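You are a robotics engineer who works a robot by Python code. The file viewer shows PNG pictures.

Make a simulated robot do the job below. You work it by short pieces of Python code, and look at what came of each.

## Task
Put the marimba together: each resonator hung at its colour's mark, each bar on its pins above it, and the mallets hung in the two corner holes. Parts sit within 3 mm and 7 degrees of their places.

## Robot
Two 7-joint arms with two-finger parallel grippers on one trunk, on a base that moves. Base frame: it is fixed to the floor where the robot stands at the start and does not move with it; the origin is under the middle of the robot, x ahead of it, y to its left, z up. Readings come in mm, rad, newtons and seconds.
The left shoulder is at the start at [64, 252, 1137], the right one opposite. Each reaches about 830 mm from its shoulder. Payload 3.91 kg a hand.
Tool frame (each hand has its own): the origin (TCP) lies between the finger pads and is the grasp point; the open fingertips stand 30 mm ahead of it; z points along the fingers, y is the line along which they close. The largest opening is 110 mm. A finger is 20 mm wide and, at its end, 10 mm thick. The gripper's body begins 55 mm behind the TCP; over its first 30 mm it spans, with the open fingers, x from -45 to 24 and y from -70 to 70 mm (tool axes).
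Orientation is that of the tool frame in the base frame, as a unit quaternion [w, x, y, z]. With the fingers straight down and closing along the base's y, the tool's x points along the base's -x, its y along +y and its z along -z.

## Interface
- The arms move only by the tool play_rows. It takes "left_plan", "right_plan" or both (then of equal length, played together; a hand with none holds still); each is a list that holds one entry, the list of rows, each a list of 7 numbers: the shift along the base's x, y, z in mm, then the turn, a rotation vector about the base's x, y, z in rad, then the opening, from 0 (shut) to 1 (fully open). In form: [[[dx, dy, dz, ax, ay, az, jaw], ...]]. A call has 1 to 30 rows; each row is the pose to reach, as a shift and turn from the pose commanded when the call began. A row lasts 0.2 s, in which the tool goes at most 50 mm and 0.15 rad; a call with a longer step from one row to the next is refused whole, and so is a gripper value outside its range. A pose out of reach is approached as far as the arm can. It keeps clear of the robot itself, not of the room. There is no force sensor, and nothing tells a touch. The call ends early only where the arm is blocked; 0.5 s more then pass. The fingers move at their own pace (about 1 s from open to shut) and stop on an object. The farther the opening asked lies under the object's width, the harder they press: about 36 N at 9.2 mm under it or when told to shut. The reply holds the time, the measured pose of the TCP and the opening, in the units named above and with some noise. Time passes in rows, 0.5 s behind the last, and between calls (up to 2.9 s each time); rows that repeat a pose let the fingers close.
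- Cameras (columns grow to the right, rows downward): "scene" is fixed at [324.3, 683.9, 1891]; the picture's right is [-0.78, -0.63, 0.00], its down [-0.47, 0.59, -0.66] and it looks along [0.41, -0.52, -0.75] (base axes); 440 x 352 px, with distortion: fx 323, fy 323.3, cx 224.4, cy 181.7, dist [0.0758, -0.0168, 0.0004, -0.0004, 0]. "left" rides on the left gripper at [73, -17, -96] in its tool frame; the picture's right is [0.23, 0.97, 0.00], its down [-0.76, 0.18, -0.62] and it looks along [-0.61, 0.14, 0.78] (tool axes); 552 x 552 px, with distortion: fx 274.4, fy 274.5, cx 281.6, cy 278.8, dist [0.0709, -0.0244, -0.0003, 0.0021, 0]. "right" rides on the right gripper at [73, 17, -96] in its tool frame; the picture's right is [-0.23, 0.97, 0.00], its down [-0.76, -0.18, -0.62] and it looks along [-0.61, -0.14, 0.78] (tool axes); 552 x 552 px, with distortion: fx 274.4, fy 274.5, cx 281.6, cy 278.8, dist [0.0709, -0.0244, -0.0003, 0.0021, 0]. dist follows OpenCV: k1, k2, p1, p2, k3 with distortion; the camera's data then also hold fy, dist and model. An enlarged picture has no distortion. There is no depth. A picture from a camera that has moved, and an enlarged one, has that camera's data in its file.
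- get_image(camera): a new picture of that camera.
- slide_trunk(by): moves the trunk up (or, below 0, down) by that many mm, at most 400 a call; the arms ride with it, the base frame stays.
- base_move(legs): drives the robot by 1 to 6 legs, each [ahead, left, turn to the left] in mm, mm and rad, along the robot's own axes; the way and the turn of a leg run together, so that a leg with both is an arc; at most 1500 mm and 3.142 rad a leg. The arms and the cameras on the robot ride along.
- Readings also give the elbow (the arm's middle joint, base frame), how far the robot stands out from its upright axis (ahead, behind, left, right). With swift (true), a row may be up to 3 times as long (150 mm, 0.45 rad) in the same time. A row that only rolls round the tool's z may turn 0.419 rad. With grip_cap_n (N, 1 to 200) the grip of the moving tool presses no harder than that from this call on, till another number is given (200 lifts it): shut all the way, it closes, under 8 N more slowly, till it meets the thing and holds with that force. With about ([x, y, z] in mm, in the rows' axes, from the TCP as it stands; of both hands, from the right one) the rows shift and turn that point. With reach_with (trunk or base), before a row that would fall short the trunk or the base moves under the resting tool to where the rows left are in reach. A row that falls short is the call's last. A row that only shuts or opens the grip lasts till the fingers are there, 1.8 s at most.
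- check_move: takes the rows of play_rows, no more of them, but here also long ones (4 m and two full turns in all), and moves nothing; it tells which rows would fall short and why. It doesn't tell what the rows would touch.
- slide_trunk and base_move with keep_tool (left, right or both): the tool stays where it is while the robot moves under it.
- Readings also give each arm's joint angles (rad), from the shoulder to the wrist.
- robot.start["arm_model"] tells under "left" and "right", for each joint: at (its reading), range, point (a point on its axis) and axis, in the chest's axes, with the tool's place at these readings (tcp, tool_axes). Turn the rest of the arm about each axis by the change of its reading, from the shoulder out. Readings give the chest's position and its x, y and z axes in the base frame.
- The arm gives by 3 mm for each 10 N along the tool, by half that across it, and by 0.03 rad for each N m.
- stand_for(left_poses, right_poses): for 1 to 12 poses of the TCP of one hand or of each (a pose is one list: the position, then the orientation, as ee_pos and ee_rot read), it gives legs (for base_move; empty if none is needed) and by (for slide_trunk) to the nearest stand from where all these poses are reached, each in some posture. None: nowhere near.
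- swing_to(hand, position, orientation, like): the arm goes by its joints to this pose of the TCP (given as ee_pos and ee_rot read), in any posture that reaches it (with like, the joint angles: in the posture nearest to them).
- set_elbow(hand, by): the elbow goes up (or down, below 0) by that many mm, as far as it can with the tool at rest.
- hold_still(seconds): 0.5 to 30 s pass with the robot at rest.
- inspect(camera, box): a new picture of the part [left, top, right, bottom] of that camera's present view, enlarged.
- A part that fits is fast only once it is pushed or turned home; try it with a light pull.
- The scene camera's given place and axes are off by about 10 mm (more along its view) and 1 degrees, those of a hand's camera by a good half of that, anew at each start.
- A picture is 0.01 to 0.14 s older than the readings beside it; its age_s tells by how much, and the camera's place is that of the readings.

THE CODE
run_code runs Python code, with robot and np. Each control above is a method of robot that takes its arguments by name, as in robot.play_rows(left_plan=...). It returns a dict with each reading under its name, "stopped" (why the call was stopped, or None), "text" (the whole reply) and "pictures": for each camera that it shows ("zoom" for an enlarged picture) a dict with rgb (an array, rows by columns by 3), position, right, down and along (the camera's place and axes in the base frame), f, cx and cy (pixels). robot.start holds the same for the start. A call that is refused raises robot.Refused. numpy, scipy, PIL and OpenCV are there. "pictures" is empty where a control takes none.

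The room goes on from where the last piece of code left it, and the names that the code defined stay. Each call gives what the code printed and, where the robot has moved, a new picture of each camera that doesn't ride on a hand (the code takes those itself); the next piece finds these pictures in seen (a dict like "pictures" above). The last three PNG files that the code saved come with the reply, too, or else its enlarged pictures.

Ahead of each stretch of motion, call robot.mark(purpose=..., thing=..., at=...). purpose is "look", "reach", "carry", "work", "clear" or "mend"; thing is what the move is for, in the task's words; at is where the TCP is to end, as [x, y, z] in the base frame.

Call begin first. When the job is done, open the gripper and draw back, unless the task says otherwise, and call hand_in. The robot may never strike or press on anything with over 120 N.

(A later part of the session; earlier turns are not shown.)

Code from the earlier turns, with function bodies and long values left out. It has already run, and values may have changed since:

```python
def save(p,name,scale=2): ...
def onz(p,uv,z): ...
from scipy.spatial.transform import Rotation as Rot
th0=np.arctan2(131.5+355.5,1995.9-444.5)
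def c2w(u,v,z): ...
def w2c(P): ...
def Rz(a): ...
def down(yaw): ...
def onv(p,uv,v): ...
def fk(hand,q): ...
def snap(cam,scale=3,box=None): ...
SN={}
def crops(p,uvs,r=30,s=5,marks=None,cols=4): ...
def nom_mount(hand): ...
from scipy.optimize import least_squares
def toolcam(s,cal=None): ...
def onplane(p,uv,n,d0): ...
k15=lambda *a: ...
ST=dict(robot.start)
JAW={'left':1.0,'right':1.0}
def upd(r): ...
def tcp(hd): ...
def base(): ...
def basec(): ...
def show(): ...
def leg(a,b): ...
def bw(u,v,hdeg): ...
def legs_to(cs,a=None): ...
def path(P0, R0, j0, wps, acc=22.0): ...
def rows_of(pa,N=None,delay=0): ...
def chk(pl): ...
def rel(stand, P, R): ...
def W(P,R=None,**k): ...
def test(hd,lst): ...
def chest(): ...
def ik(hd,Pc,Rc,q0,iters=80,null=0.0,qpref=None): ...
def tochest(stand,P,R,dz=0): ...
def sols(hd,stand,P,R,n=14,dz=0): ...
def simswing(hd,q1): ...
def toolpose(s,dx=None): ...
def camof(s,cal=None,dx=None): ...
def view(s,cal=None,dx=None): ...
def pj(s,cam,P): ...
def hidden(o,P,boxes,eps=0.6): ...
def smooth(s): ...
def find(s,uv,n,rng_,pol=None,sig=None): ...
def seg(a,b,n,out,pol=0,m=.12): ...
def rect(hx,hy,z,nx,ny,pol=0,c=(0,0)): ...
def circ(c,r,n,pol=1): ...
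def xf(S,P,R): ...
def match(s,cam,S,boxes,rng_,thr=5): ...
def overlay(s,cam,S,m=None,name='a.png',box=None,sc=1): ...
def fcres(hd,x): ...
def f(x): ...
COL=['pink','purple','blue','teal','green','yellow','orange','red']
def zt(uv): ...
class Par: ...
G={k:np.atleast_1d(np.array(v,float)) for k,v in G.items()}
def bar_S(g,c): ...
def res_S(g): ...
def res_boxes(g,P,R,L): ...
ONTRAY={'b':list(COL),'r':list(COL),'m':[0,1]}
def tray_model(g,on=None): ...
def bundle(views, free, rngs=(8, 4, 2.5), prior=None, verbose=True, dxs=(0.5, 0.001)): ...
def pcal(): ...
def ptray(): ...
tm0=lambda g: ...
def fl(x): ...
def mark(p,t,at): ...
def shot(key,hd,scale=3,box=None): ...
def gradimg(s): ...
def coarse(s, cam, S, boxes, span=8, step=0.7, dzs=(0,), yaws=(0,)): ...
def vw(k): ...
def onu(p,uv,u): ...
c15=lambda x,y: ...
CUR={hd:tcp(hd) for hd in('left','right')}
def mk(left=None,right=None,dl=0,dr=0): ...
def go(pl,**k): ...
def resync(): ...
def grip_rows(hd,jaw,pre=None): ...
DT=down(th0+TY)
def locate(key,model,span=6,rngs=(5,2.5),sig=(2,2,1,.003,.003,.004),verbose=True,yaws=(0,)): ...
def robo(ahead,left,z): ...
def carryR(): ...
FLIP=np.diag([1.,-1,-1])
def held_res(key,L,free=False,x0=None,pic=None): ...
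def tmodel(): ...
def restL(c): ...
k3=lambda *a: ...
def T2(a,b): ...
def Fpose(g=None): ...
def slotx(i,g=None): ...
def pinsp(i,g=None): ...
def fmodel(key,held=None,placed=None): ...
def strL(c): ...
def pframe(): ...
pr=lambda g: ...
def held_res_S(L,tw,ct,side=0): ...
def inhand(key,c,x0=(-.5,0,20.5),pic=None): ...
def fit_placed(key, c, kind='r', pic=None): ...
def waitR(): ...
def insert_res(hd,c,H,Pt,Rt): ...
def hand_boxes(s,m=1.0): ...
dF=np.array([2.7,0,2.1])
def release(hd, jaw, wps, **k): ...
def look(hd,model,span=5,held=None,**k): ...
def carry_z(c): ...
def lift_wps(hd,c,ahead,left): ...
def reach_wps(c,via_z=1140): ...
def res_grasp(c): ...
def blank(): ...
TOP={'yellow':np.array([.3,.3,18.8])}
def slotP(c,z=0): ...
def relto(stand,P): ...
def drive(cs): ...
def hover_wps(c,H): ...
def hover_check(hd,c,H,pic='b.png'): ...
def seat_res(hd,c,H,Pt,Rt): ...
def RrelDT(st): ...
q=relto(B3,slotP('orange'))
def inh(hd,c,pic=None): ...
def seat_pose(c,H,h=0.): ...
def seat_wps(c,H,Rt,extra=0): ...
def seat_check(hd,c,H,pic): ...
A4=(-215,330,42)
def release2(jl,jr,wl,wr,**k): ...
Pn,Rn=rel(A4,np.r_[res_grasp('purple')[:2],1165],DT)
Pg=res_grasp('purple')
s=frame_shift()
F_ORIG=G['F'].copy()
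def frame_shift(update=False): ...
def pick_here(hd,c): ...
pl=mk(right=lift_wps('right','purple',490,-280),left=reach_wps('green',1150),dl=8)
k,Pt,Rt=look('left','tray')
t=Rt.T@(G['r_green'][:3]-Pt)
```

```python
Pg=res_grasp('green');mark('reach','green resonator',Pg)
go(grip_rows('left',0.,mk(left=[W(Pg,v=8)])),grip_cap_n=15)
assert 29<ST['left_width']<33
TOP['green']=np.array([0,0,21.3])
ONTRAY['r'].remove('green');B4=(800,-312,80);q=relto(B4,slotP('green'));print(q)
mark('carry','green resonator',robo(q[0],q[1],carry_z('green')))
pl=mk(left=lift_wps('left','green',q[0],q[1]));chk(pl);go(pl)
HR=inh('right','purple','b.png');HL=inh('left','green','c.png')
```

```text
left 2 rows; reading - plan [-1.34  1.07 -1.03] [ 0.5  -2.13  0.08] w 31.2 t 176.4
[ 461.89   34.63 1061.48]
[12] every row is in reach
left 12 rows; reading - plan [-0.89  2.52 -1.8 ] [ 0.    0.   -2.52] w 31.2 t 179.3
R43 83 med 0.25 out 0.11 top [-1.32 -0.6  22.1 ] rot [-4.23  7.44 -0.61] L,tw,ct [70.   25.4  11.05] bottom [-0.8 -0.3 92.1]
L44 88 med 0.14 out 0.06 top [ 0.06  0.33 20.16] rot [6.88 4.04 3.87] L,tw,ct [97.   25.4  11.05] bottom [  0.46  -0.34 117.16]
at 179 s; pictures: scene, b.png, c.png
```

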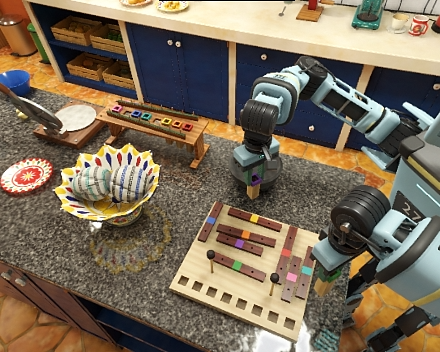

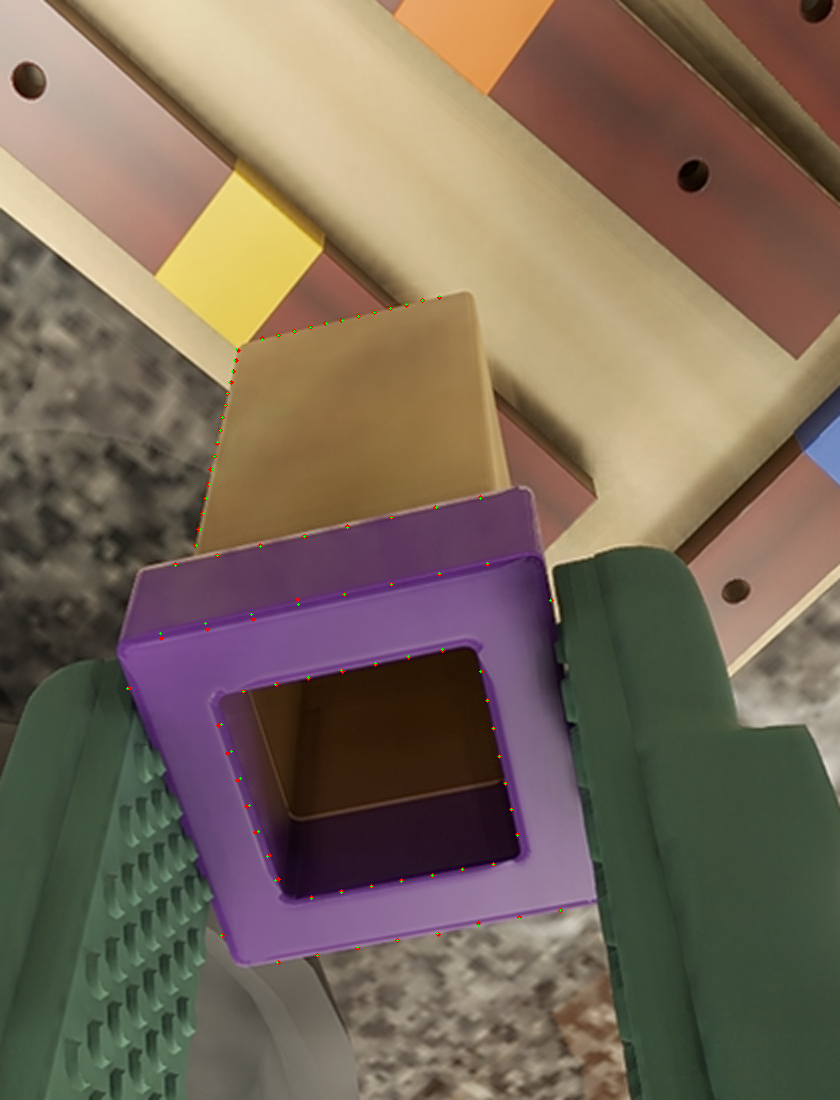

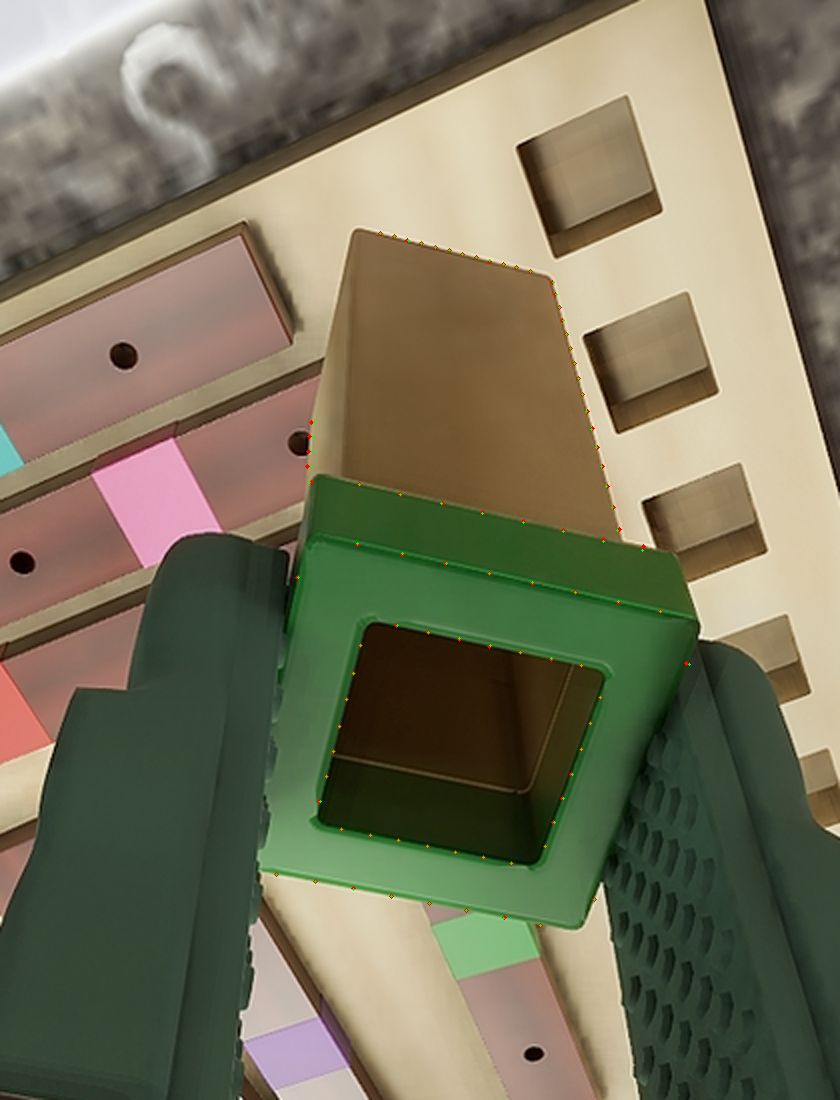

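```python
B4=(795,-312,80)
mark('carry','green and purple resonators',seat_pose('green',HL)[0])
drive([(-210,0,43),(160,-325,80),B4])
chk(mk(left=hover_wps('green',HL)+[W(seat_pose('green',HL)[0])]))
go(mk(left=hover_wps('green',HL)))
HL,PtL,RtL=hover_check('left','green',HL,'b.png');print(ST['left_joint angles'])
```

```text
base [ 784.74 -310.8    79.63] t 192.0
[7] every row is in reach
left 4 rows; reading - plan [-0.03  0.19 -2.34] [ 5.92 -0.79 -2.52] w 31.2 t 193.2
L45 coarse 7.6/2.6 152 med 0.24 out 0.03 dx [-1.31  0.2   0.12] [1.53 0.6  0.56]
L45 83 med 0.13 out 0.02 top [ 0.27  0.29 19.85] rot [ 6.64  3.01 -0.7 ] L,tw,ct [97.   25.4  11.05] bottom [  0.56  -0.36 116.84]
error [-2.01 -1.86 -2.91] [4.46 0.31 0.4 ]
[2.253, 0.246, -1.681, 1.492, 1.972, -1.597, -0.15]
at 193 s; pictures: scene, b.png
```

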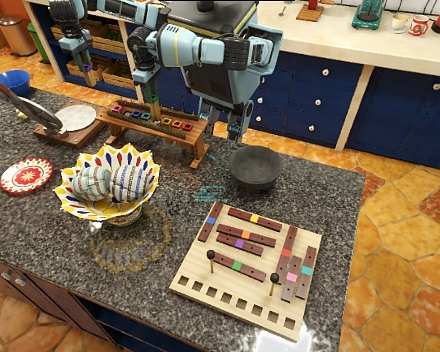

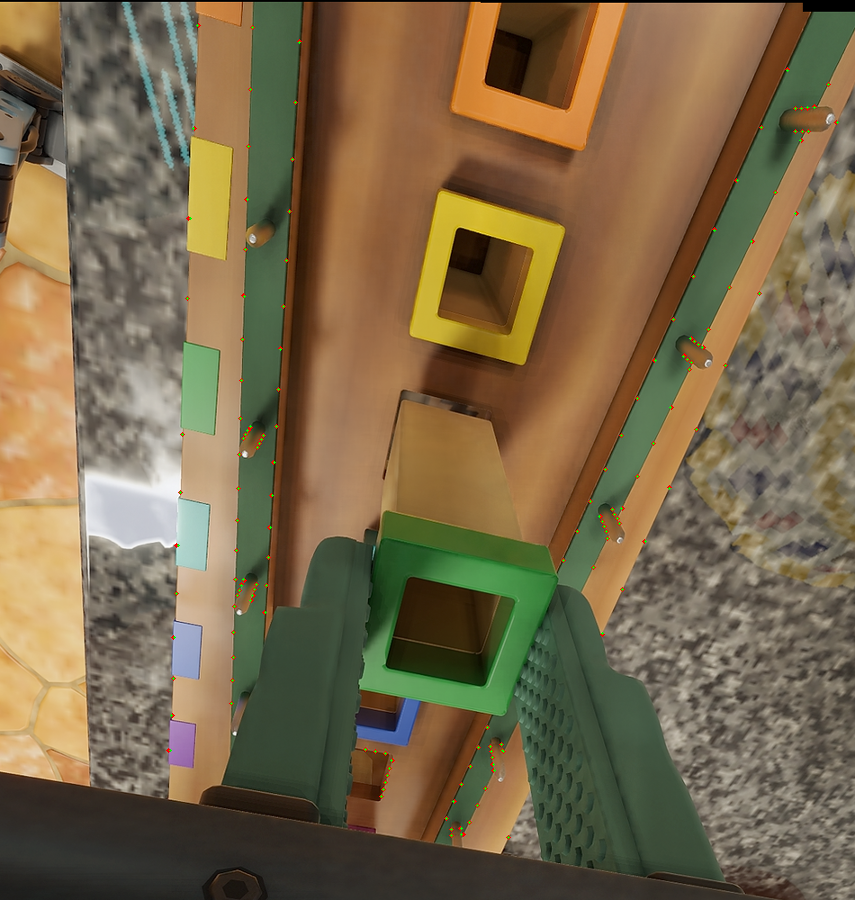

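```python
go(mk(left=seat_wps('green',HL,RtL)))
xl=seat_check('left','green',HL,'b.png')
def tseq(hd,lst,maxlen=200):
    P0,R0=tcp(hd);rows=[]
    for st,P,R in lst:
        P,Q=rel(st,P,R);rows.append([float(a) for a in np.r_[P-P0,Rot.from_matrix(Q@R0.T).as_rotvec(),.4]])
    return robot.check_move(**{hd+'_plan':[rows]})['text'][:maxlen]
BOFF=dict(red=-15,teal=-47.5,pink=-15,green=-12,orange=0,purple=0,yellow=0,blue=0)
BYAW=dict(red=90,teal=90,pink=90,blue=90,green=0,orange=180,purple=180,yellow=180)
def bar_dir(c):
    # direction along the bar that the tool's -x takes
    a=G['b_'+c][2];t=th0+np.radians(BYAW[c]);return a+np.pi*np.round((t-a)/np.pi)
def bar_grasp(c):
    a=bar_dir(c);return np.r_[G['b_'+c][:2],G['zb'][0]+20.5]+BOFF[c]*np.array([np.cos(a),np.sin(a),0]),down(a)
def bar_slot(c):
    Pf,Rf=Fpose();return Pf+Rf@[slotx(COL.index(c)),BOFF[c],20+11.7+20.5],down(G['F'][3]+np.pi/2)
for st in[(430,-285,10),(470,-285,20),(500,-285,30)]:
    print(st)
    for c_ in COL:
        Pg,Rg=bar_grasp(c_);Ps,Rs=bar_slot(c_);mid=c2w(560,270,1160)
        print('  ',c_,tseq('left',[(st,c2w(750,147,1170),Rs),(st,mid,Rs),(st,Pg+[0,0,130],Rg),(st,Pg,Rg),(st,Pg+[0,0,130],Rg),(st,mid,Rs),(st,Ps+[0,0,45],Rs),(st,Ps,Rs)],130))
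```

```text
left 7 rows; reading - plan [0.48 0.98 2.87] [-4.53 -0.96 -0.47] w 31.2 t 194.9
L46 coarse 6.5/2.5 82 med 0.38 out 0.07 dx [-0.73 -0.55 -0.03] [-0.19 -2.29  0.17]
error [0.53 0.06 2.74]
placed r green 25 med 0.62 off [-1.46 -0.42  5.02] deg [-0.15 -3.27  1.07]
(430, -285, 10)
   pink left hand would fall short: row 7 (row 7: the arm is stretched; short by 7.0 mm and 0.0 rad; another posture of the arm reaches th
   purple left hand would fall short: row 3, 4, 5, 6 (row 3: joint 7 at its end (1 is at the shoulder); short by 59.0 mm and 0.89 rad; anoth
   blue every row is in reach
   teal every row is in reach
   green every row is in reach
   yellow left hand would fall short: row 3, 4, 5, 6 (row 3: joint 7 at its end (1 is at the shoulder); short by 40.0 mm and 0.75 rad; anoth
   orange left hand would fall short: row 3, 4, 5, 6 (row 3: joint 7 at its end (1 is at the shoulder); short by 49.0 mm and 0.785 rad; anot
   red every row is in reach
(470, -285, 20)
   pink left hand would fall short: row 7, 8 (row 7: the arm is stretched; short by 12.0 mm and 0.0 rad; the last pose is in reach with th
   purple left hand would fall short: row 3, 4, 5, 6 (row 3: joint 7 at its end (1 is at the shoulder); short by 58.0 mm and 0.89 rad; anoth
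   blue every row is in reach
   teal every row is in reach
   green every row is in reach
   yellow left hand would fall short: row 3, 4, 5, 6 (row 3: joint 7 at its end (1 is at the shoulder); short by 41.0 mm and 0.75 rad; anoth
   orange left hand would fall short: row 3, 4, 5, 6 (row 3: joint 7 at its end (1 is at the shoulder); short by 48.0 mm and 0.785 rad; anot
   red every row is in reach
(500, -285, 30)
   pink left hand would fall short: row 7, 8 (row 7: the arm is stretched; short by 31.0 mm and 0.0 rad; no clear posture reaches the last
   purple left hand would fall short: row 3, 4, 5, 6 (row 3: joint 7 at its end (1 is at the shoulder); short by 59.0 mm and 0.908 rad; anot
   blue every row is in reach
   teal every row is in reach
   green every row is in reach
   yellow left hand would fall short: row 3, 4, 5, 6 (row 3: joint 7 at its end (1 is at the shoulder); short by 41.0 mm and 0.75 rad; anoth
   orange left hand would fall short: row 3, 4, 5, 6 (row 3: joint 7 at its end (1 is at the shoulder); short by 49.0 mm and 0.803 rad; anot
   red every row is in reach
at 195 s; pictures: scene, b.png
```

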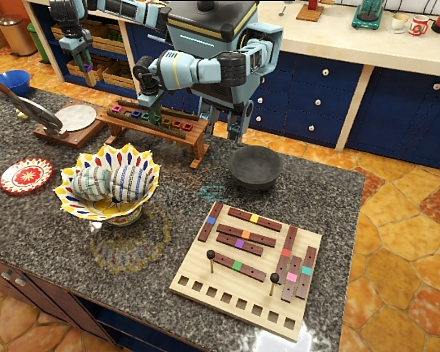

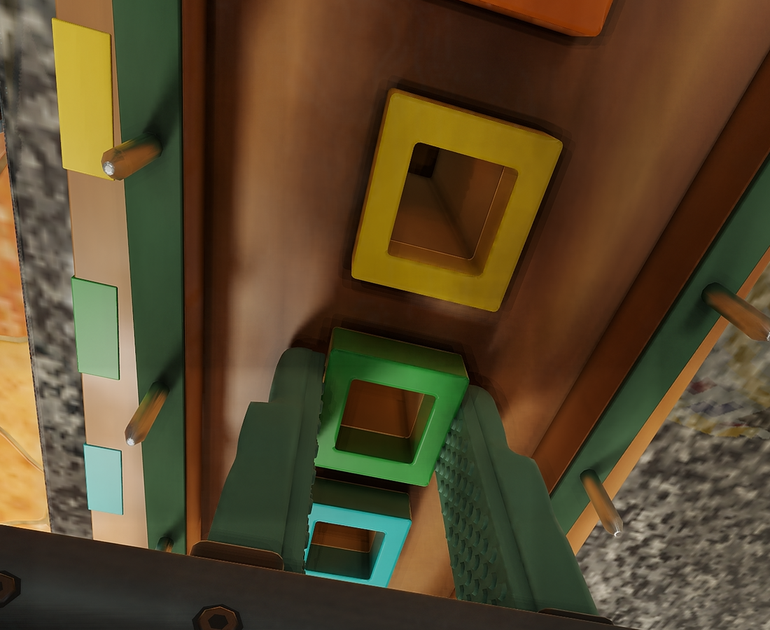

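```python
go(grip_rows('left',.37,mk(left=[W(CUR['left'][0]-[0,0,2.3],v=6)])))
k,Pt,Rt=look('left','frame',span=4);fit_placed(k,'green');print(w2c(Pt))
S1=(440,-285,12)
Pg,Rg=bar_grasp('red');Pn,Rn=rel(S1,np.r_[Pg[:2],1150],Rg);print(w2c(Pn))
a0=np.arctan2(-Rt[1,0],-Rt[0,0]);a1=np.arctan2(-Rn[1,0],-Rn[0,0]);print(np.degrees(a0-th0),np.degrees(a1-th0))
pl=mk(left=[W(Pt+[0,0,72],v=30,r=25),W(robo(380,480,1170),down(a0+np.radians(80)),r=150),W(Pn,Rn)],right=hover_wps('purple',HR),dr=5);chk(pl);blank()
```

```text
left 2 rows; reading - plan [1.36 1.12 1.24] [-1.42 -0.26  0.25] w 40.2 t 195.6
L47 coarse 7.1/2.4 82 med 0.25 out 0.09 dx [-0.97 -0.68  0.73] [1.35 3.39 0.72]
placed r green 44 med 0.10 off [0.68 0.17 0.5 ] deg [-0.06  0.02 -0.04]
[ 848.16  148.47 1094.59]
[   8.88 -236.9  1150.  ]
0.22602856239127525 157.3522080656229
[26, 26] every row is in reach
at 196 s; pictures: scene
```

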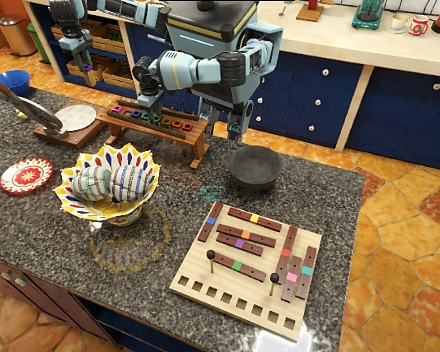

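```python
S1=(462,-285,12);BOFF['pink']=-25
Pg,Rg=bar_grasp('red');Pn,Rn=rel(S1,np.r_[Pg[:2],1150],Rg)
mark('carry','purple resonator',seat_pose('purple',HR)[0])
pl=mk(left=[W(Pt+[0,0,72],v=30,r=25),W(robo(380,480,1170),down(a0+np.radians(80)),r=150),W(Pn,Rn)],right=hover_wps('purple',HR),dr=5);go(pl);show()
HR,PtR,RtR=hover_check('right','purple',HR,'a.png')
chk(mk(right=seat_wps('purple',HR,RtR)))
```

```text
left 26 rows; reading - plan [-0.83 -0.81 -2.5 ] [6.18 3.72 1.08] w 40.1 t 201.5
right 26 rows; reading - plan [ 1.93 -0.65  0.82] [ 0.56  0.52 -0.28] w 31.1 t 201.5
t 201.5 base [ 784.86 -310.73   79.63] chest [1282.5, -408.3, 1235.7]
left [ 521.2 -601.6 1147.5] c [  -0.53 -257.77 1147.5 ] yaw 157.41 z [-0.0037, 0.0062, -1.0] w 40.1 q [1.611, 2.429, -1.314, 1.272, 1.696, -1.723, 0.236] elb [ 262.56 -414.99 1290.3 ]
right [1339.3   81.4 1172.4] c [ 984.58  148.85 1172.4 ] yaw 0.18 z [0.0062, -0.0011, -1.0] w 31.1 q [2.278, 0.436, -1.824, 1.552, 1.981, -1.538, 2.438] elb [1201.36  -69.39 1362.5 ]
R48 coarse 7.5/2.4 110 med 0.24 out 0.02 dx [-1.07 -1.41 -0.18] [-1.36  1.32  1.25]
R48 78 med 0.16 out 0.03 top [-1.59 -0.58 22.61] rot [-3.32  8.82  1.32] L,tw,ct [70.   25.4  11.05] bottom [-0.97 -0.35 92.6 ]
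error [ 1.18 -0.52 -0.93] [-1.2   4.5  -0.29]
[6] every row is in reach
at 202 s; pictures: scene, a.png
```

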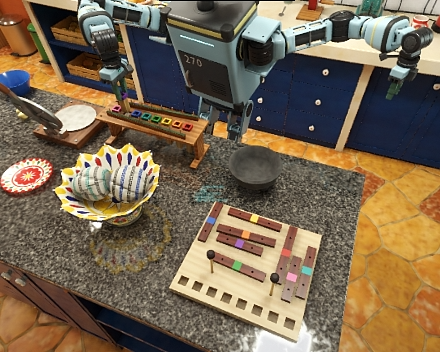

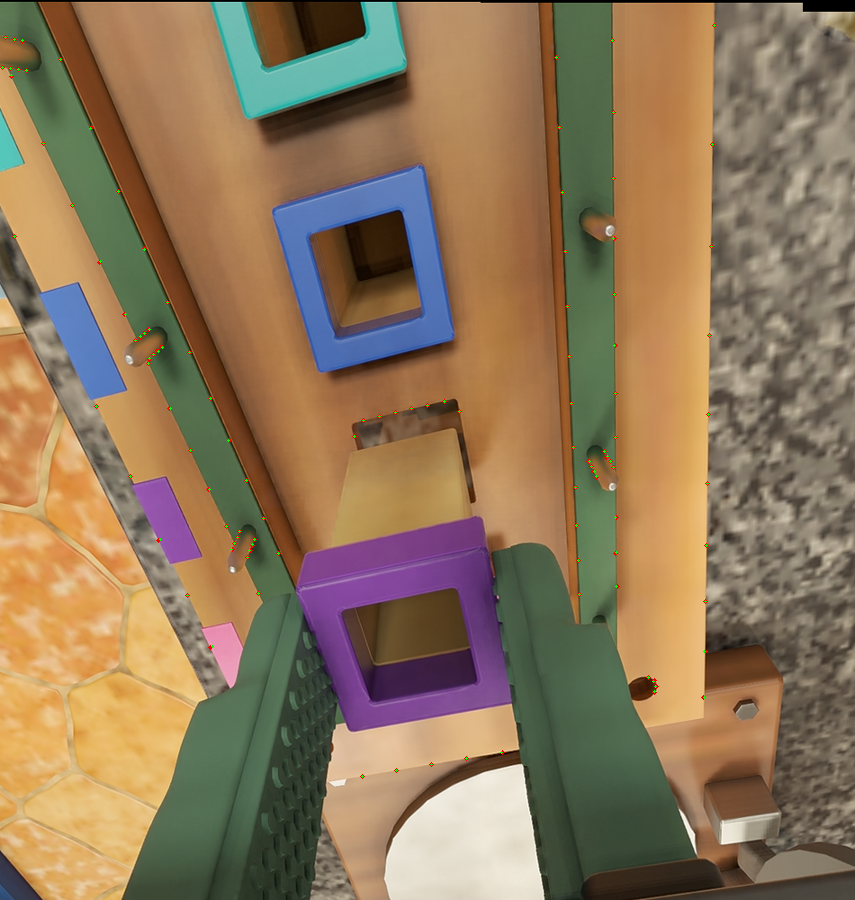

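```python
go(mk(right=seat_wps('purple',HR,RtR,-.6)))
xr=seat_check('right','purple',HR,'a.png')
```

```text
right 6 rows; reading - plan [0.2  0.27 3.42] [-2.06  0.31 -1.08] w 31.6 t 203.0
R49 coarse 6.3/2.4 80 med 0.44 out 0.15 dx [ 0.12 -0.48 -0.05] [-2.41  1.08  1.73]
error [-1.15  0.2   1.28]
placed r purple 32 med 0.27 off [-0.91  0.44  0.84] deg [ 0.13 -2.1  -0.03]
at 203 s; pictures: scene, a.png
```

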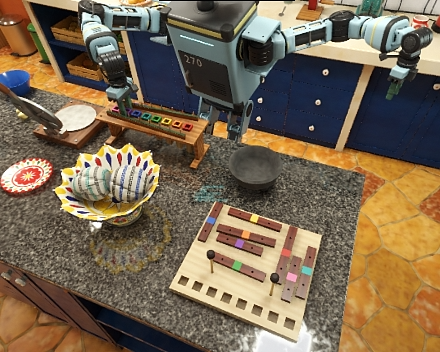

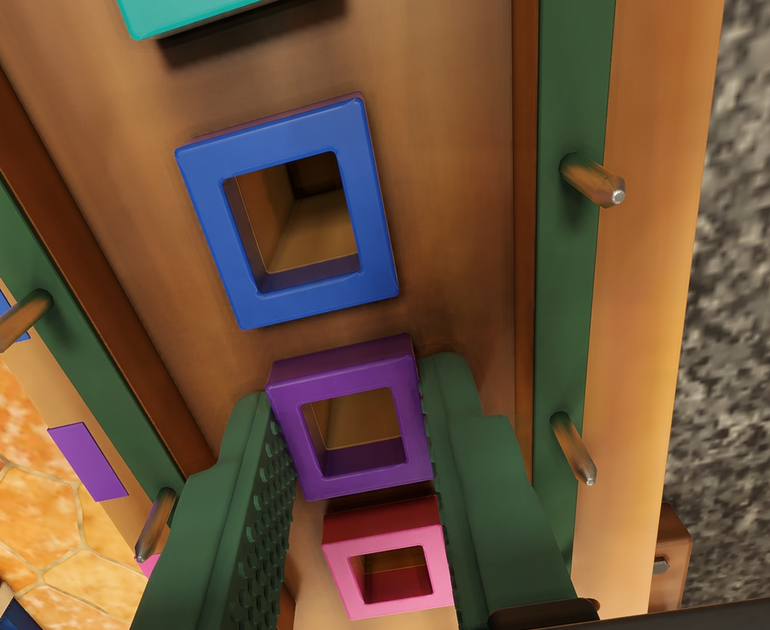

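```python
P=CUR['right'][0];mark('clear','purple resonator',P+[0,0,95])
go(release('right',.36,[W(P+[0,0,95],v=30)]))
k,Pt,Rt=look('right','frame',span=4)
for c_ in('teal','blue','purple','pink'): fit_placed(k,c_)
save(SN[k],'a.png',.7);s=frame_shift(True);save(s,'b.png',1.5)
```

```text
right 5 rows; reading - plan [ 1.35 -0.03 -0.35] [-3.55 -6.1  -0.36] w 39.1 t 204.7
R50 coarse 7.5/2.8 116 med 0.21 out 0.02 dx [-1.02 -1.1  -0.43] [1.08 0.92 2.34]
placed r teal 19 med 0.19 off [0.2  0.11 0.13] deg [ 0.04 -0.01  0.51]
placed r blue 44 med 0.29 off [0.56 0.08 0.9 ] deg [ 0.11 -0.07 -0.18]
placed r purple 44 med 0.15 off [-0.66  0.5   0.91] deg [-0.03  0.49 -0.06]
placed r pink 44 med 0.21 off [ 0.71 -0.33  0.21] deg [ 0.13 -0.13  0.31]
frame moved by [-0.2   0.65] 0.122 349 0.2
at 205 s; pictures: scene, a.png, b.png
```

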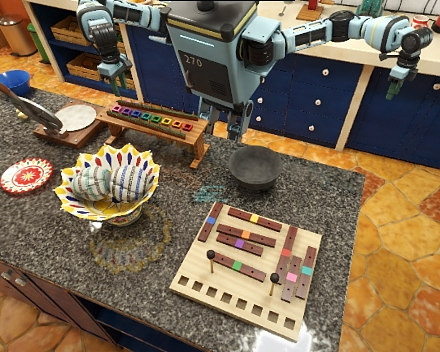

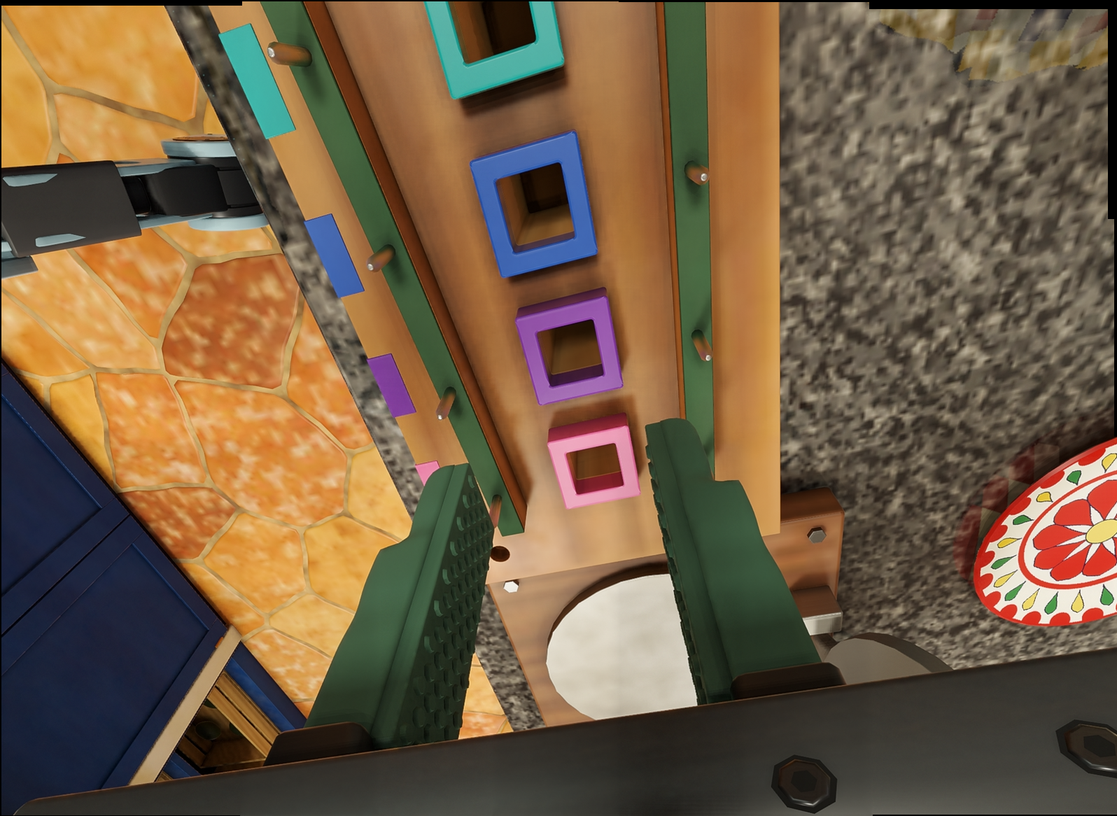

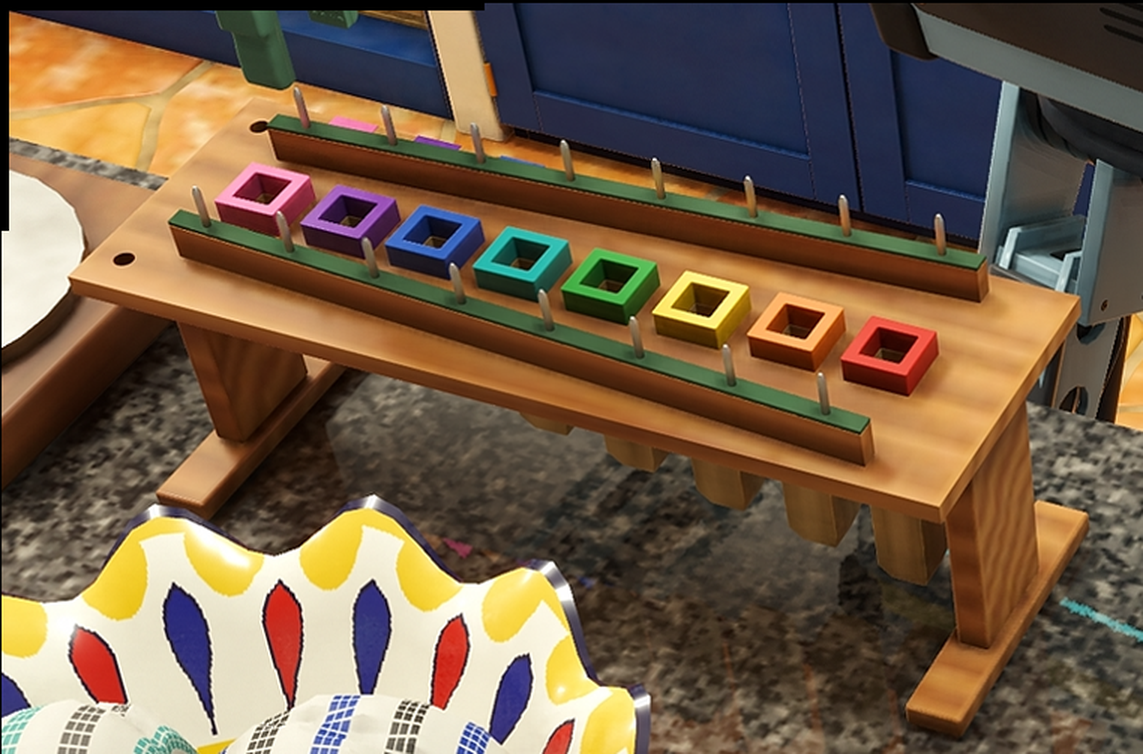

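```python
mark('reach','red bar',bar_grasp('red')[0])
drive([S1]);show()
k,Pt,Rt=look('left','tray');print(w2c(Pt));save(SN[k],'a.png',.7)
def tnow(hd,lst,maxlen=150):
    P0,R0=tcp(hd);rows=[[float(a) for a in np.r_[P-P0,Rot.from_matrix(R@R0.T).as_rotvec(),.4]] for P,R in lst]
    return robot.check_move(**{hd+'_plan':[rows]})['text'][:maxlen]
for c_ in COL:
    Pg,Rg=bar_grasp(c_);Ps,Rs=bar_slot(c_);mid=c2w(560,270,1160)
    print(c_,tnow('left',[(Pg+[0,0,130],Rg),(Pg,Rg),(Pg+[0,0,130],Rg),(mid,Rs),(Ps+[0,0,45],Rs),(Ps,Rs)]))
```

```text
base [ 457.39 -283.82   12.14] t 208.1
t 208.1 base [ 457.39 -283.82   12.14] chest [977.1, -485.4, 1235.3]
left [ 504.3  141.8 1148.8] c [ 206.    456.56 1148.8 ] yaw 90.07 z [0.0019, 0.006, -1.0] w 40.1 q [1.609, 2.431, -1.314, 1.274, 1.696, -1.723, 0.236] elb [ 164.01  157.2  1286.9 ]
right [1450.1 -344.9 1192.1] c [ 962.61 -291.06 1192.1 ] yaw -67.07 z [-0.0024, -0.0099, -0.9999] w 39.1 q [2.302, 0.421, -1.805, 1.513, 2.007, -1.583, 2.424] elb [ 839.57 -572.85 1368.7 ]
L51 coarse 7.3/2.5 372 med 0.30 out 0.05 dx [ 2.45 -1.45  0.62] [ 1.07 -1.85  0.14]
[ 207.29  454.74 1149.21]
pink every row is in reach
purple every row is in reach
blue every row is in reach
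teal every row is in reach
green every row is in reach
yellow every row is in reach
orange every row is in reach
red every row is in reach
at 208 s; pictures: scene, a.png
```

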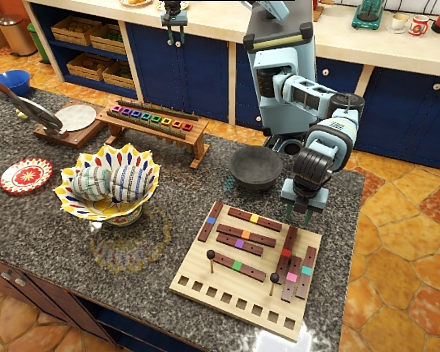

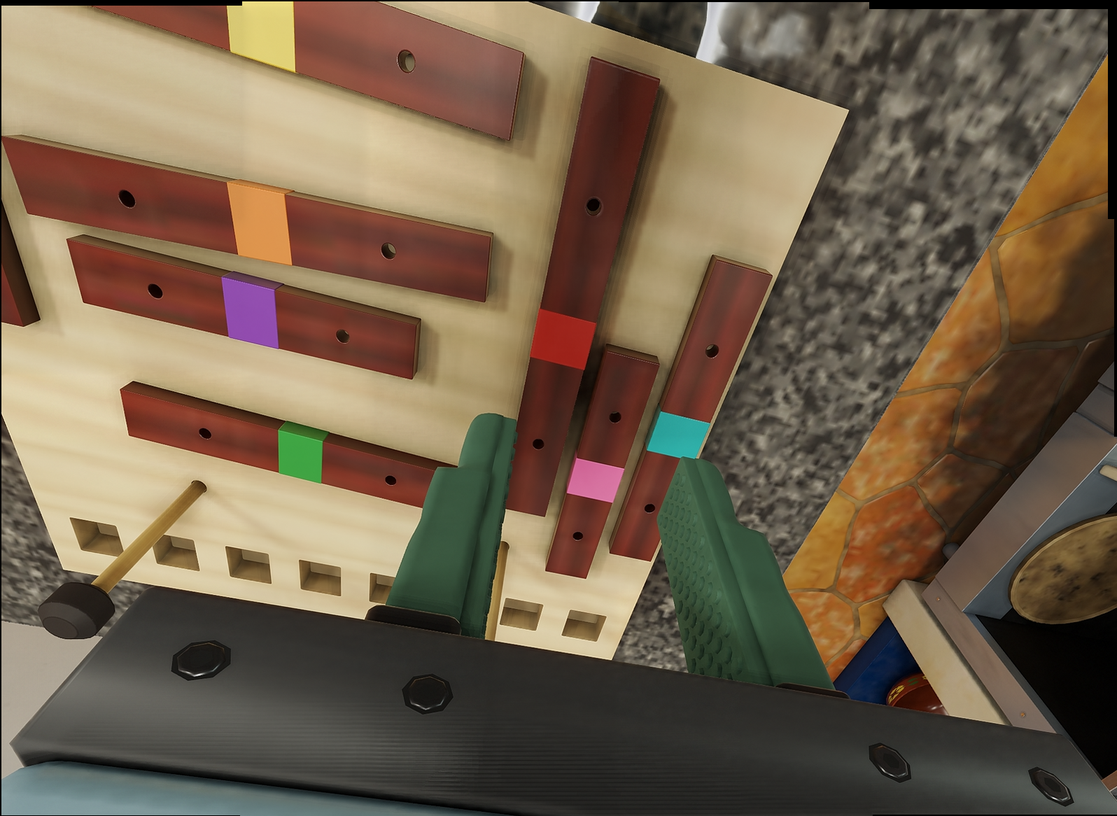

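```python
def bar_grasp(c):
    a=bar_dir(c);return np.r_[G['b_'+c][:2],G['zb'][0]+21.3]+BOFF[c]*np.array([np.cos(a),np.sin(a),0]),down(a)
def bar_in_tool(c,Pt,Rt):
    a=bar_dir(c);P=Rt.T@(np.r_[G['b_'+c][:2],G['zb'][0]]-Pt);R=Rt.T@Rz(a+np.pi);return P,R
def bar_S2(c):
    i=COL.index(c);L=G['bL'][i]/2;w=G['bw'][0]/2;s=G['bs'][i]/2
    return np.vstack([rect(L,w,0,50,8),circ((s,0,0),G['hr'][0],20),circ((-s,0,0),G['hr'][0],20),seg((-L,w,-11.7),(L,w,-11.7),30,(0,0,-1))])
def held_bar(key,c,P0,R0=FLIP,pic=None):
    s=SN[key];p=toolcam(s);cam=(p['position'],np.c_[p['right'],p['down'],p['along']]);i_=COL.index(c)
    x=np.r_[P0,Rot.from_matrix(R0@FLIP.T).as_rotvec()];xp=x.copy();sg=np.r_[2,2,1,.004,.01,.02];S0_=bar_S2(c)
    pose_=lambda x:(x[:3],Rot.from_rotvec(x[3:6]).as_matrix()@FLIP);SS=lambda x:xf(S0_,*pose_(x))
    smooth(s);s2=dict(s);s2['cam']='scene';w=s['w']/2
    for rg_ in(12,6,2.5):
        P,R=pose_(x)
        B=[(P-R[:,2]*5.85,R,np.array([G['bL'][i_]/2,G['bw'][0]/2,5.85])),(np.array([-10,0,-78.5]),np.eye(3),np.array([35,80,25.]))]+[(np.array([0,g*(w+4.7),0]),np.eye(3),np.array([11,5.9,31])) for g in(-1,1)]+[(np.array([0,g*(w+10),-47]),np.eye(3),np.array([14,13,9])) for g in(-1,1)]
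        i,q,n=match(s2,cam,SS(x),B,rg_,thr=4);E=lambda x:((pj(s,cam,SS(x)[i,:3])-q)*n).sum(1)
        x=least_squares(lambda x:np.r_[E(x),.7*(x-xp)/sg],x,loss='cauchy',f_scale=.7,x_scale=[1,1,1,.01,.01,.01]).x
    e=E(x);P,R=pose_(x);hs=G['bs'][i_]/2
    print(key,len(e),'med %.2f out %.2f'%(np.median(np.abs(e)),np.mean(np.abs(e)>1.5)),'top',P,'rot',x[3:]*1000,'holes',P+R[:,0]*hs,P-R[:,0]*hs)
    if pic: overlay(s,cam,SS(x),(i,q,n),pic,[450,0,1250,1000],1)
    return P,R
c='red';Pg,Rg=bar_grasp(c);mark('reach','red bar',Pg)
go(mk(left=[W(Pg+[0,0,70],Rg,jaw=.36,r=25),W(Pg+[0,0,18],v=32,r=2),W(Pg,v=12)]))
k,Pt,Rt=look('left','tray');Hb=bar_in_tool(c,Pt,Rt);print(Hb[0],Rot.from_matrix(Hb[1]@FLIP.T).as_rotvec()*1000);save(SN[k],'a.png',.7)
Hb2=held_bar(k,c,*Hb,pic='b.png')
```

```text
left 7 rows; reading - plan [-2.21  2.87  1.27] [0.77 4.4  0.09] w 40.1 t 210.0
L52 coarse 6.5/1.6 129 med 0.30 out 0.12 dx [ 2.89 -1.81  0.95] [0.91 2.16 0.09]
[-14.03  -0.27  21.41] [1.78 2.19 1.28]
L52 88 med 0.40 out 0.17 top [-13.65  -0.54  21.41] rot [-205.67   40.83    4.13] holes [44.37 -0.54 19.03] [-71.68  -0.53  23.78]
at 210 s; pictures: scene, a.png, b.png
```

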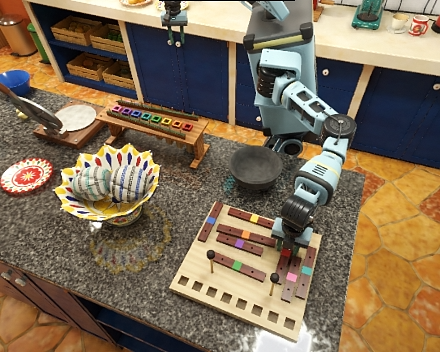

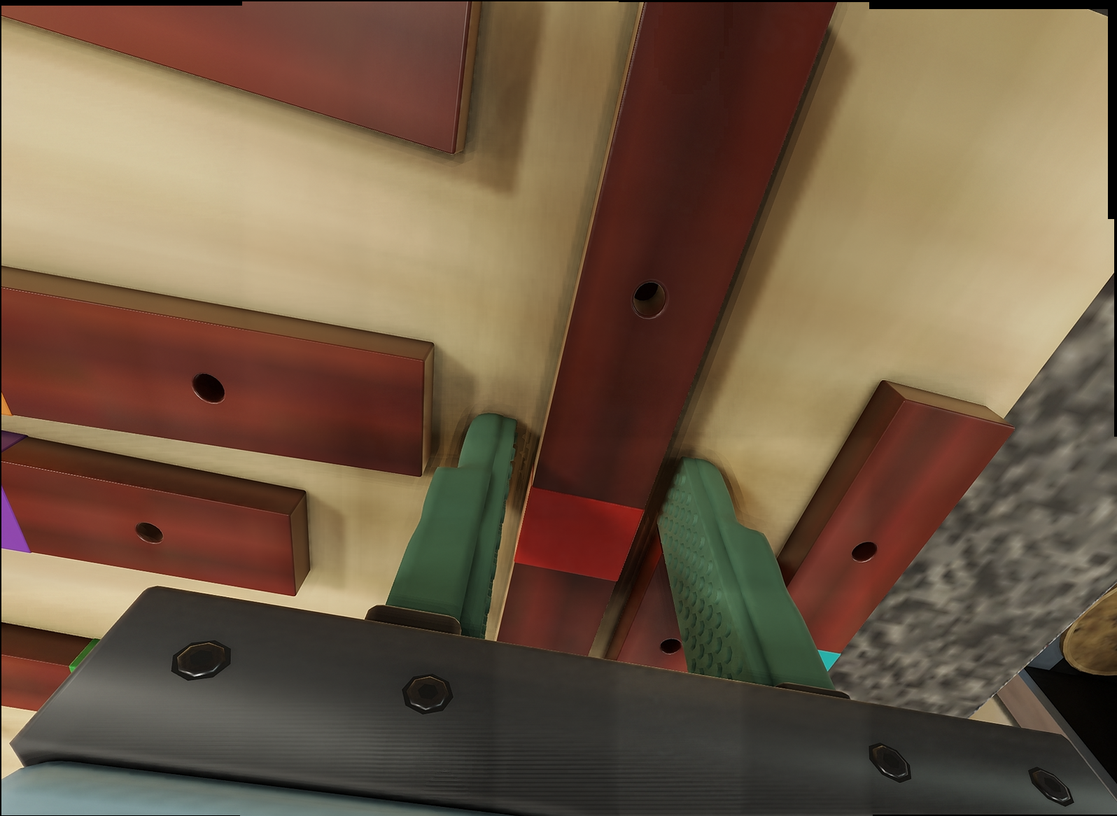

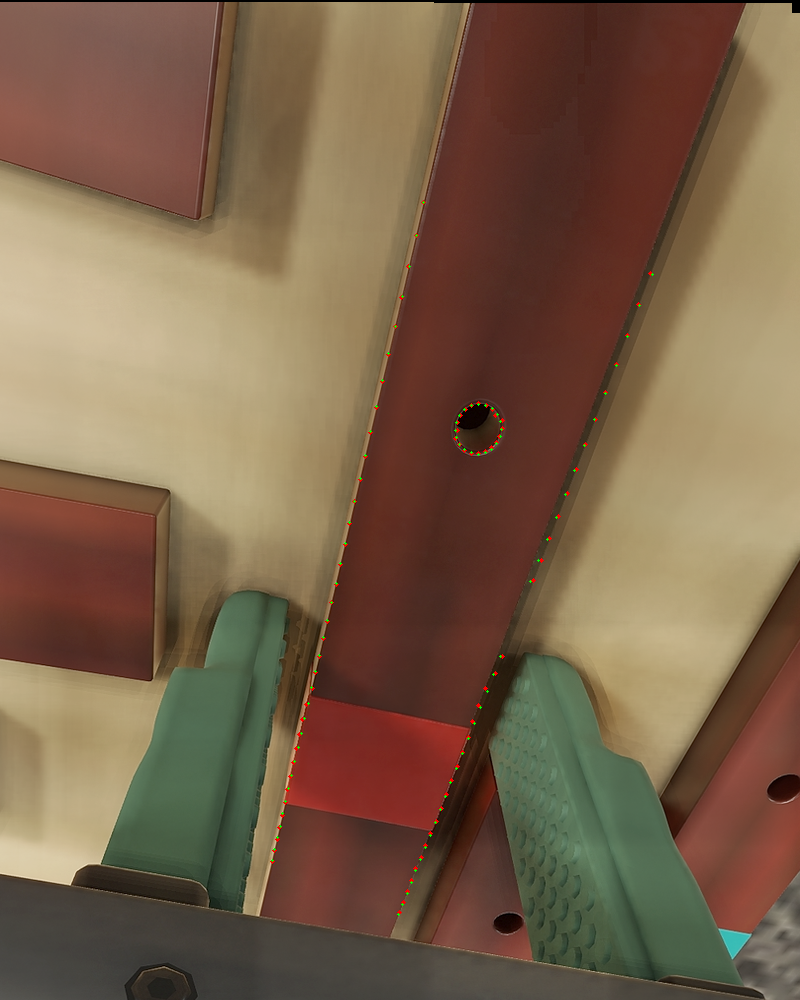

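```python
rob=lambda e:np.sign(e)*np.sqrt(np.log1p((e/.7)**2))
BAND=[11.]
def bar_S2(c):
    i=COL.index(c);L=G['bL'][i]/2;w=G['bw'][0]/2;s=G['bs'][i]/2;b=BAND[0]
    return np.vstack([seg((-L,g*w,0),(L,g*w,0),60,(0,g,0),m=.02) for g in(-1,1)]+[seg((g*L,-w,0),(g*L,w,0),8,(g,0,0)) for g in(-1,1)]+[seg((g*b,-w,0),(g*b,w,0),10,(g,0,0)) for g in(-1,1)]+[circ((g*s,0,0),G['hr'][0],20,0) for g in(-1,1)])
def held_bar(key,c,P0,R0=FLIP,pic=None,rngs=(5,3,2)):
    s=SN[key];p=toolcam(s);cam=(p['position'],np.c_[p['right'],p['down'],p['along']]);i_=COL.index(c)
    x=np.r_[P0,Rot.from_matrix(R0@FLIP.T).as_rotvec()];xp=x.copy();sg=np.r_[1,1,.4,.002,.004,.01];S0_=bar_S2(c)
    pose_=lambda x:(x[:3],Rot.from_rotvec(x[3:6]).as_matrix()@FLIP);SS=lambda x:xf(S0_,*pose_(x))
    smooth(s);s2=dict(s);s2['cam']='scene';w=s['w']/2
    for rg_ in rngs:
        P,R=pose_(x)
        B=[(np.array([-10,0,-78.5]),np.eye(3),np.array([35,80,25.]))]+[(np.array([0,g*(w+4.7),0]),np.eye(3),np.array([11,5.9,31])) for g in(-1,1)]+[(np.array([0,g*(w+10),-47]),np.eye(3),np.array([14,13,9])) for g in(-1,1)]
        i,q,n=match(s2,cam,SS(x),B,rg_,thr=3);E=lambda x:((pj(s,cam,SS(x)[i,:3])-q)*n).sum(1)
        x=least_squares(lambda x:np.r_[rob(E(x)),(x-xp)/sg],x,x_scale=[1,1,1,.01,.01,.01]).x
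    e=E(x);P,R=pose_(x);hs=G['bs'][i_]/2
    print(key,len(e),'med %.2f out %.2f'%(np.median(np.abs(e)),np.mean(np.abs(e)>1.5)),'top',P,'rot',x[3:]*1000,'holes',P+R[:,0]*hs,P-R[:,0]*hs)
    if pic: overlay(s,cam,SS(x),(i,q,n),pic,[450,0,1250,1000],1)
    return P,R
X=onz(vw(k),np.array([(533,488),(643,510),(514,562),(618,581)])/.7,G['zb'][0]);print(w2c(X)[:,1]-475.69);BAND[0]=np.abs(w2c(X)[:,1]-475.69).mean()
Hb2=held_bar(k,c,*Hb)
go(grip_rows('left',0.),grip_cap_n=15)
k,Pt,Rt=look('left','tray');Hb=bar_in_tool(c,Pt,Rt);print(Hb[0],Rot.from_matrix(Hb[1]@FLIP.T).as_rotvec()*1000)
Hb=held_bar(k,c,Hb[0]*[1,0,1]+[0,.3,0],Hb[1],pic='b.png')
```

```text
[-11.48 -11.52  11.87  11.89]
L52 117 med 0.18 out 0.16 top [-14.03  -0.4   21.  ] rot [1.02 3.27 1.6 ] holes [44.05 -0.31 20.81] [-72.1   -0.49  21.19]
left 1 rows; reading - plan [-1.83  1.95  0.9 ] [-0.81  2.06 -1.18] w 27.5 t 211.1
L53 coarse 5.7/1.5 109 med 0.35 out 0.16 dx [ 3.14 -1.76  0.88] [2.1  5.13 1.38]
[-14.06  -0.26  21.18] [4.49 4.35 2.78]
L53 92 med 0.24 out 0.04 top [-14.13   0.2   20.84] rot [4.05 4.47 3.21] holes [43.94  0.39 20.58] [-72.2    0.01  21.1 ]
at 211 s; pictures: scene, b.png
```

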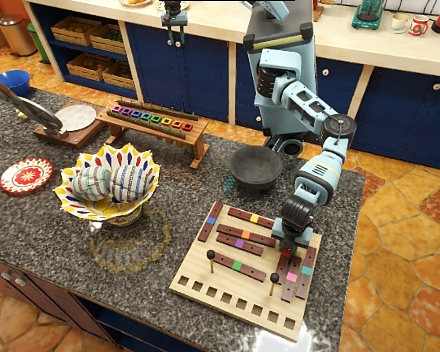

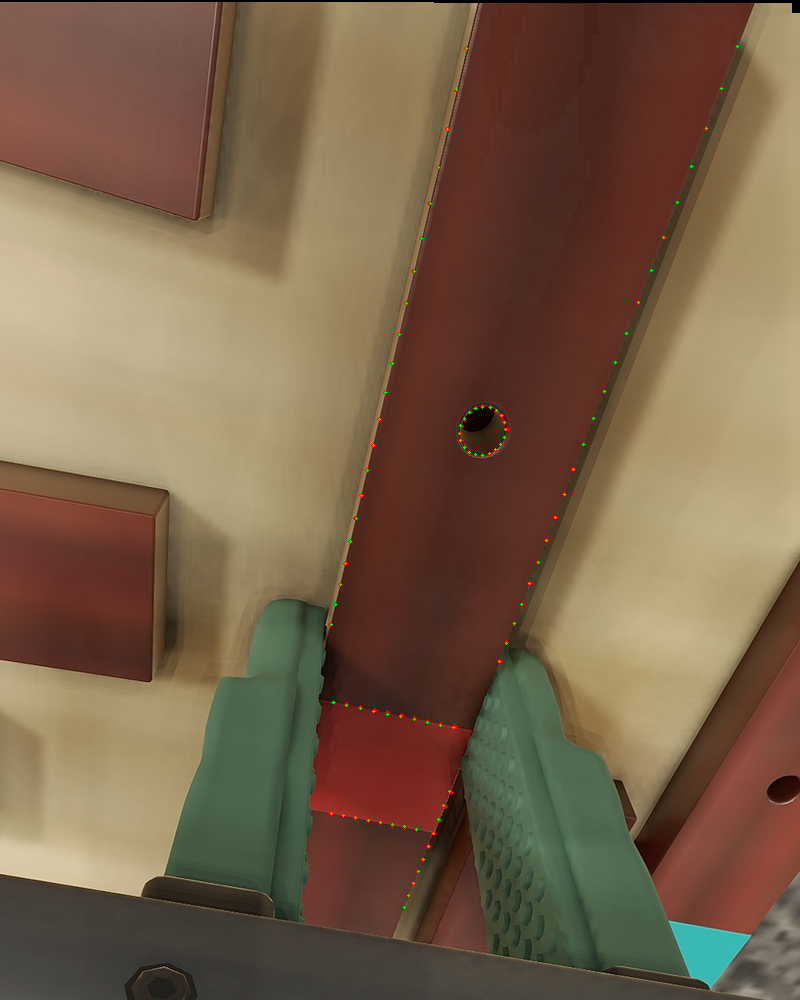

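```python
ONTRAY['b'].remove(c)
BT=11.7;PINH=20.5
def bar_seat(c,H,h=0.):
    Pf,Rf=Fpose();top=Pf+Rf@[slotx(COL.index(c)),0,G['fh'][0]+BT+h];Rp=Rf@Rz(-np.pi/2)
    rv=Rot.from_matrix(H[1]@FLIP.T).as_rotvec()*[.5,1,1]
    Rt=Rp@(Rot.from_rotvec(rv).as_matrix()@FLIP).T
    return top-Rt@H[0],Rt
def bar_boxes(c,H): return [(H[0]-H[1][:,2]*BT/2,H[1],np.array([G['bL'][COL.index(c)]/2,G['bw'][0]/2,BT/2]))]
def bar_err(c,H,Pt,Rt):
    Pf,Rf=Fpose();i=COL.index(c);hs=G['bs'][i]/2;out=[]
    for g in(1,-1):
        X=Rf.T@(Pt+Rt@(H[0]+g*hs*H[1][:,0]-H[1][:,2]*BT)-Pf)-[slotx(i),-g*pinsp(i)/2,G['fh'][0]];out.append(X)
    print('near hole',out[0],'far hole',out[1]);return np.array(out)
def carry_bar(c,H,via):
    P=CUR['left'][0];Ph,Rh=bar_seat(c,H,PINH+7);mark('carry',c+' bar',bar_seat(c,H)[0])
    return mk(left=[W(P+[0,0,22],v=16,r=8)]+via(Rh)+[W(np.r_[Ph[:2],1170],Rh,r=22),W(Ph,v=16)])
pl=carry_bar(c,Hb,lambda Rh:[W(c2w(275,420,1085),Rh,r=50),W(c2w(520,240,1170),r=100)]);chk(pl);go(pl)
k,Pt,Rt=look('left','frame',held=bar_boxes(c,Hb),span=6);Hb=held_bar(k,c,*Hb,pic='b.png');bar_err(c,Hb,Pt,Rt)
overlay(SN[k],camof(SN[k],dx=G['dx_'+k]),SN[k]['S'],SN[k]['m'],'a.png',[0,0,1596,1100],1);print(ST['left_joint angles'])
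```

```text
[19] every row is in reach
left 19 rows; reading - plan [-2.31  1.44 -0.91] [-3.64 -3.29 -1.94] w 27.6 t 215.4
L54 coarse 7.5/2.8 103 med 0.39 out 0.13 dx [ 2.16 -1.38 -0.2 ] [-1.86  1.98  2.01]
L54 89 med 0.45 out 0.07 top [-14.17   0.2   20.85] rot [ 4.28 -2.47  5.94] holes [43.9   0.54 20.99] [-72.24  -0.15  20.7 ]
near hole [ 0.29  0.66 26.95] far hole [ 0.65  0.64 27.06]
[1.48, 1.312, -0.831, 2.232, 1.761, -1.943, 2.29]
at 215 s; pictures: scene, b.png, a.png
```

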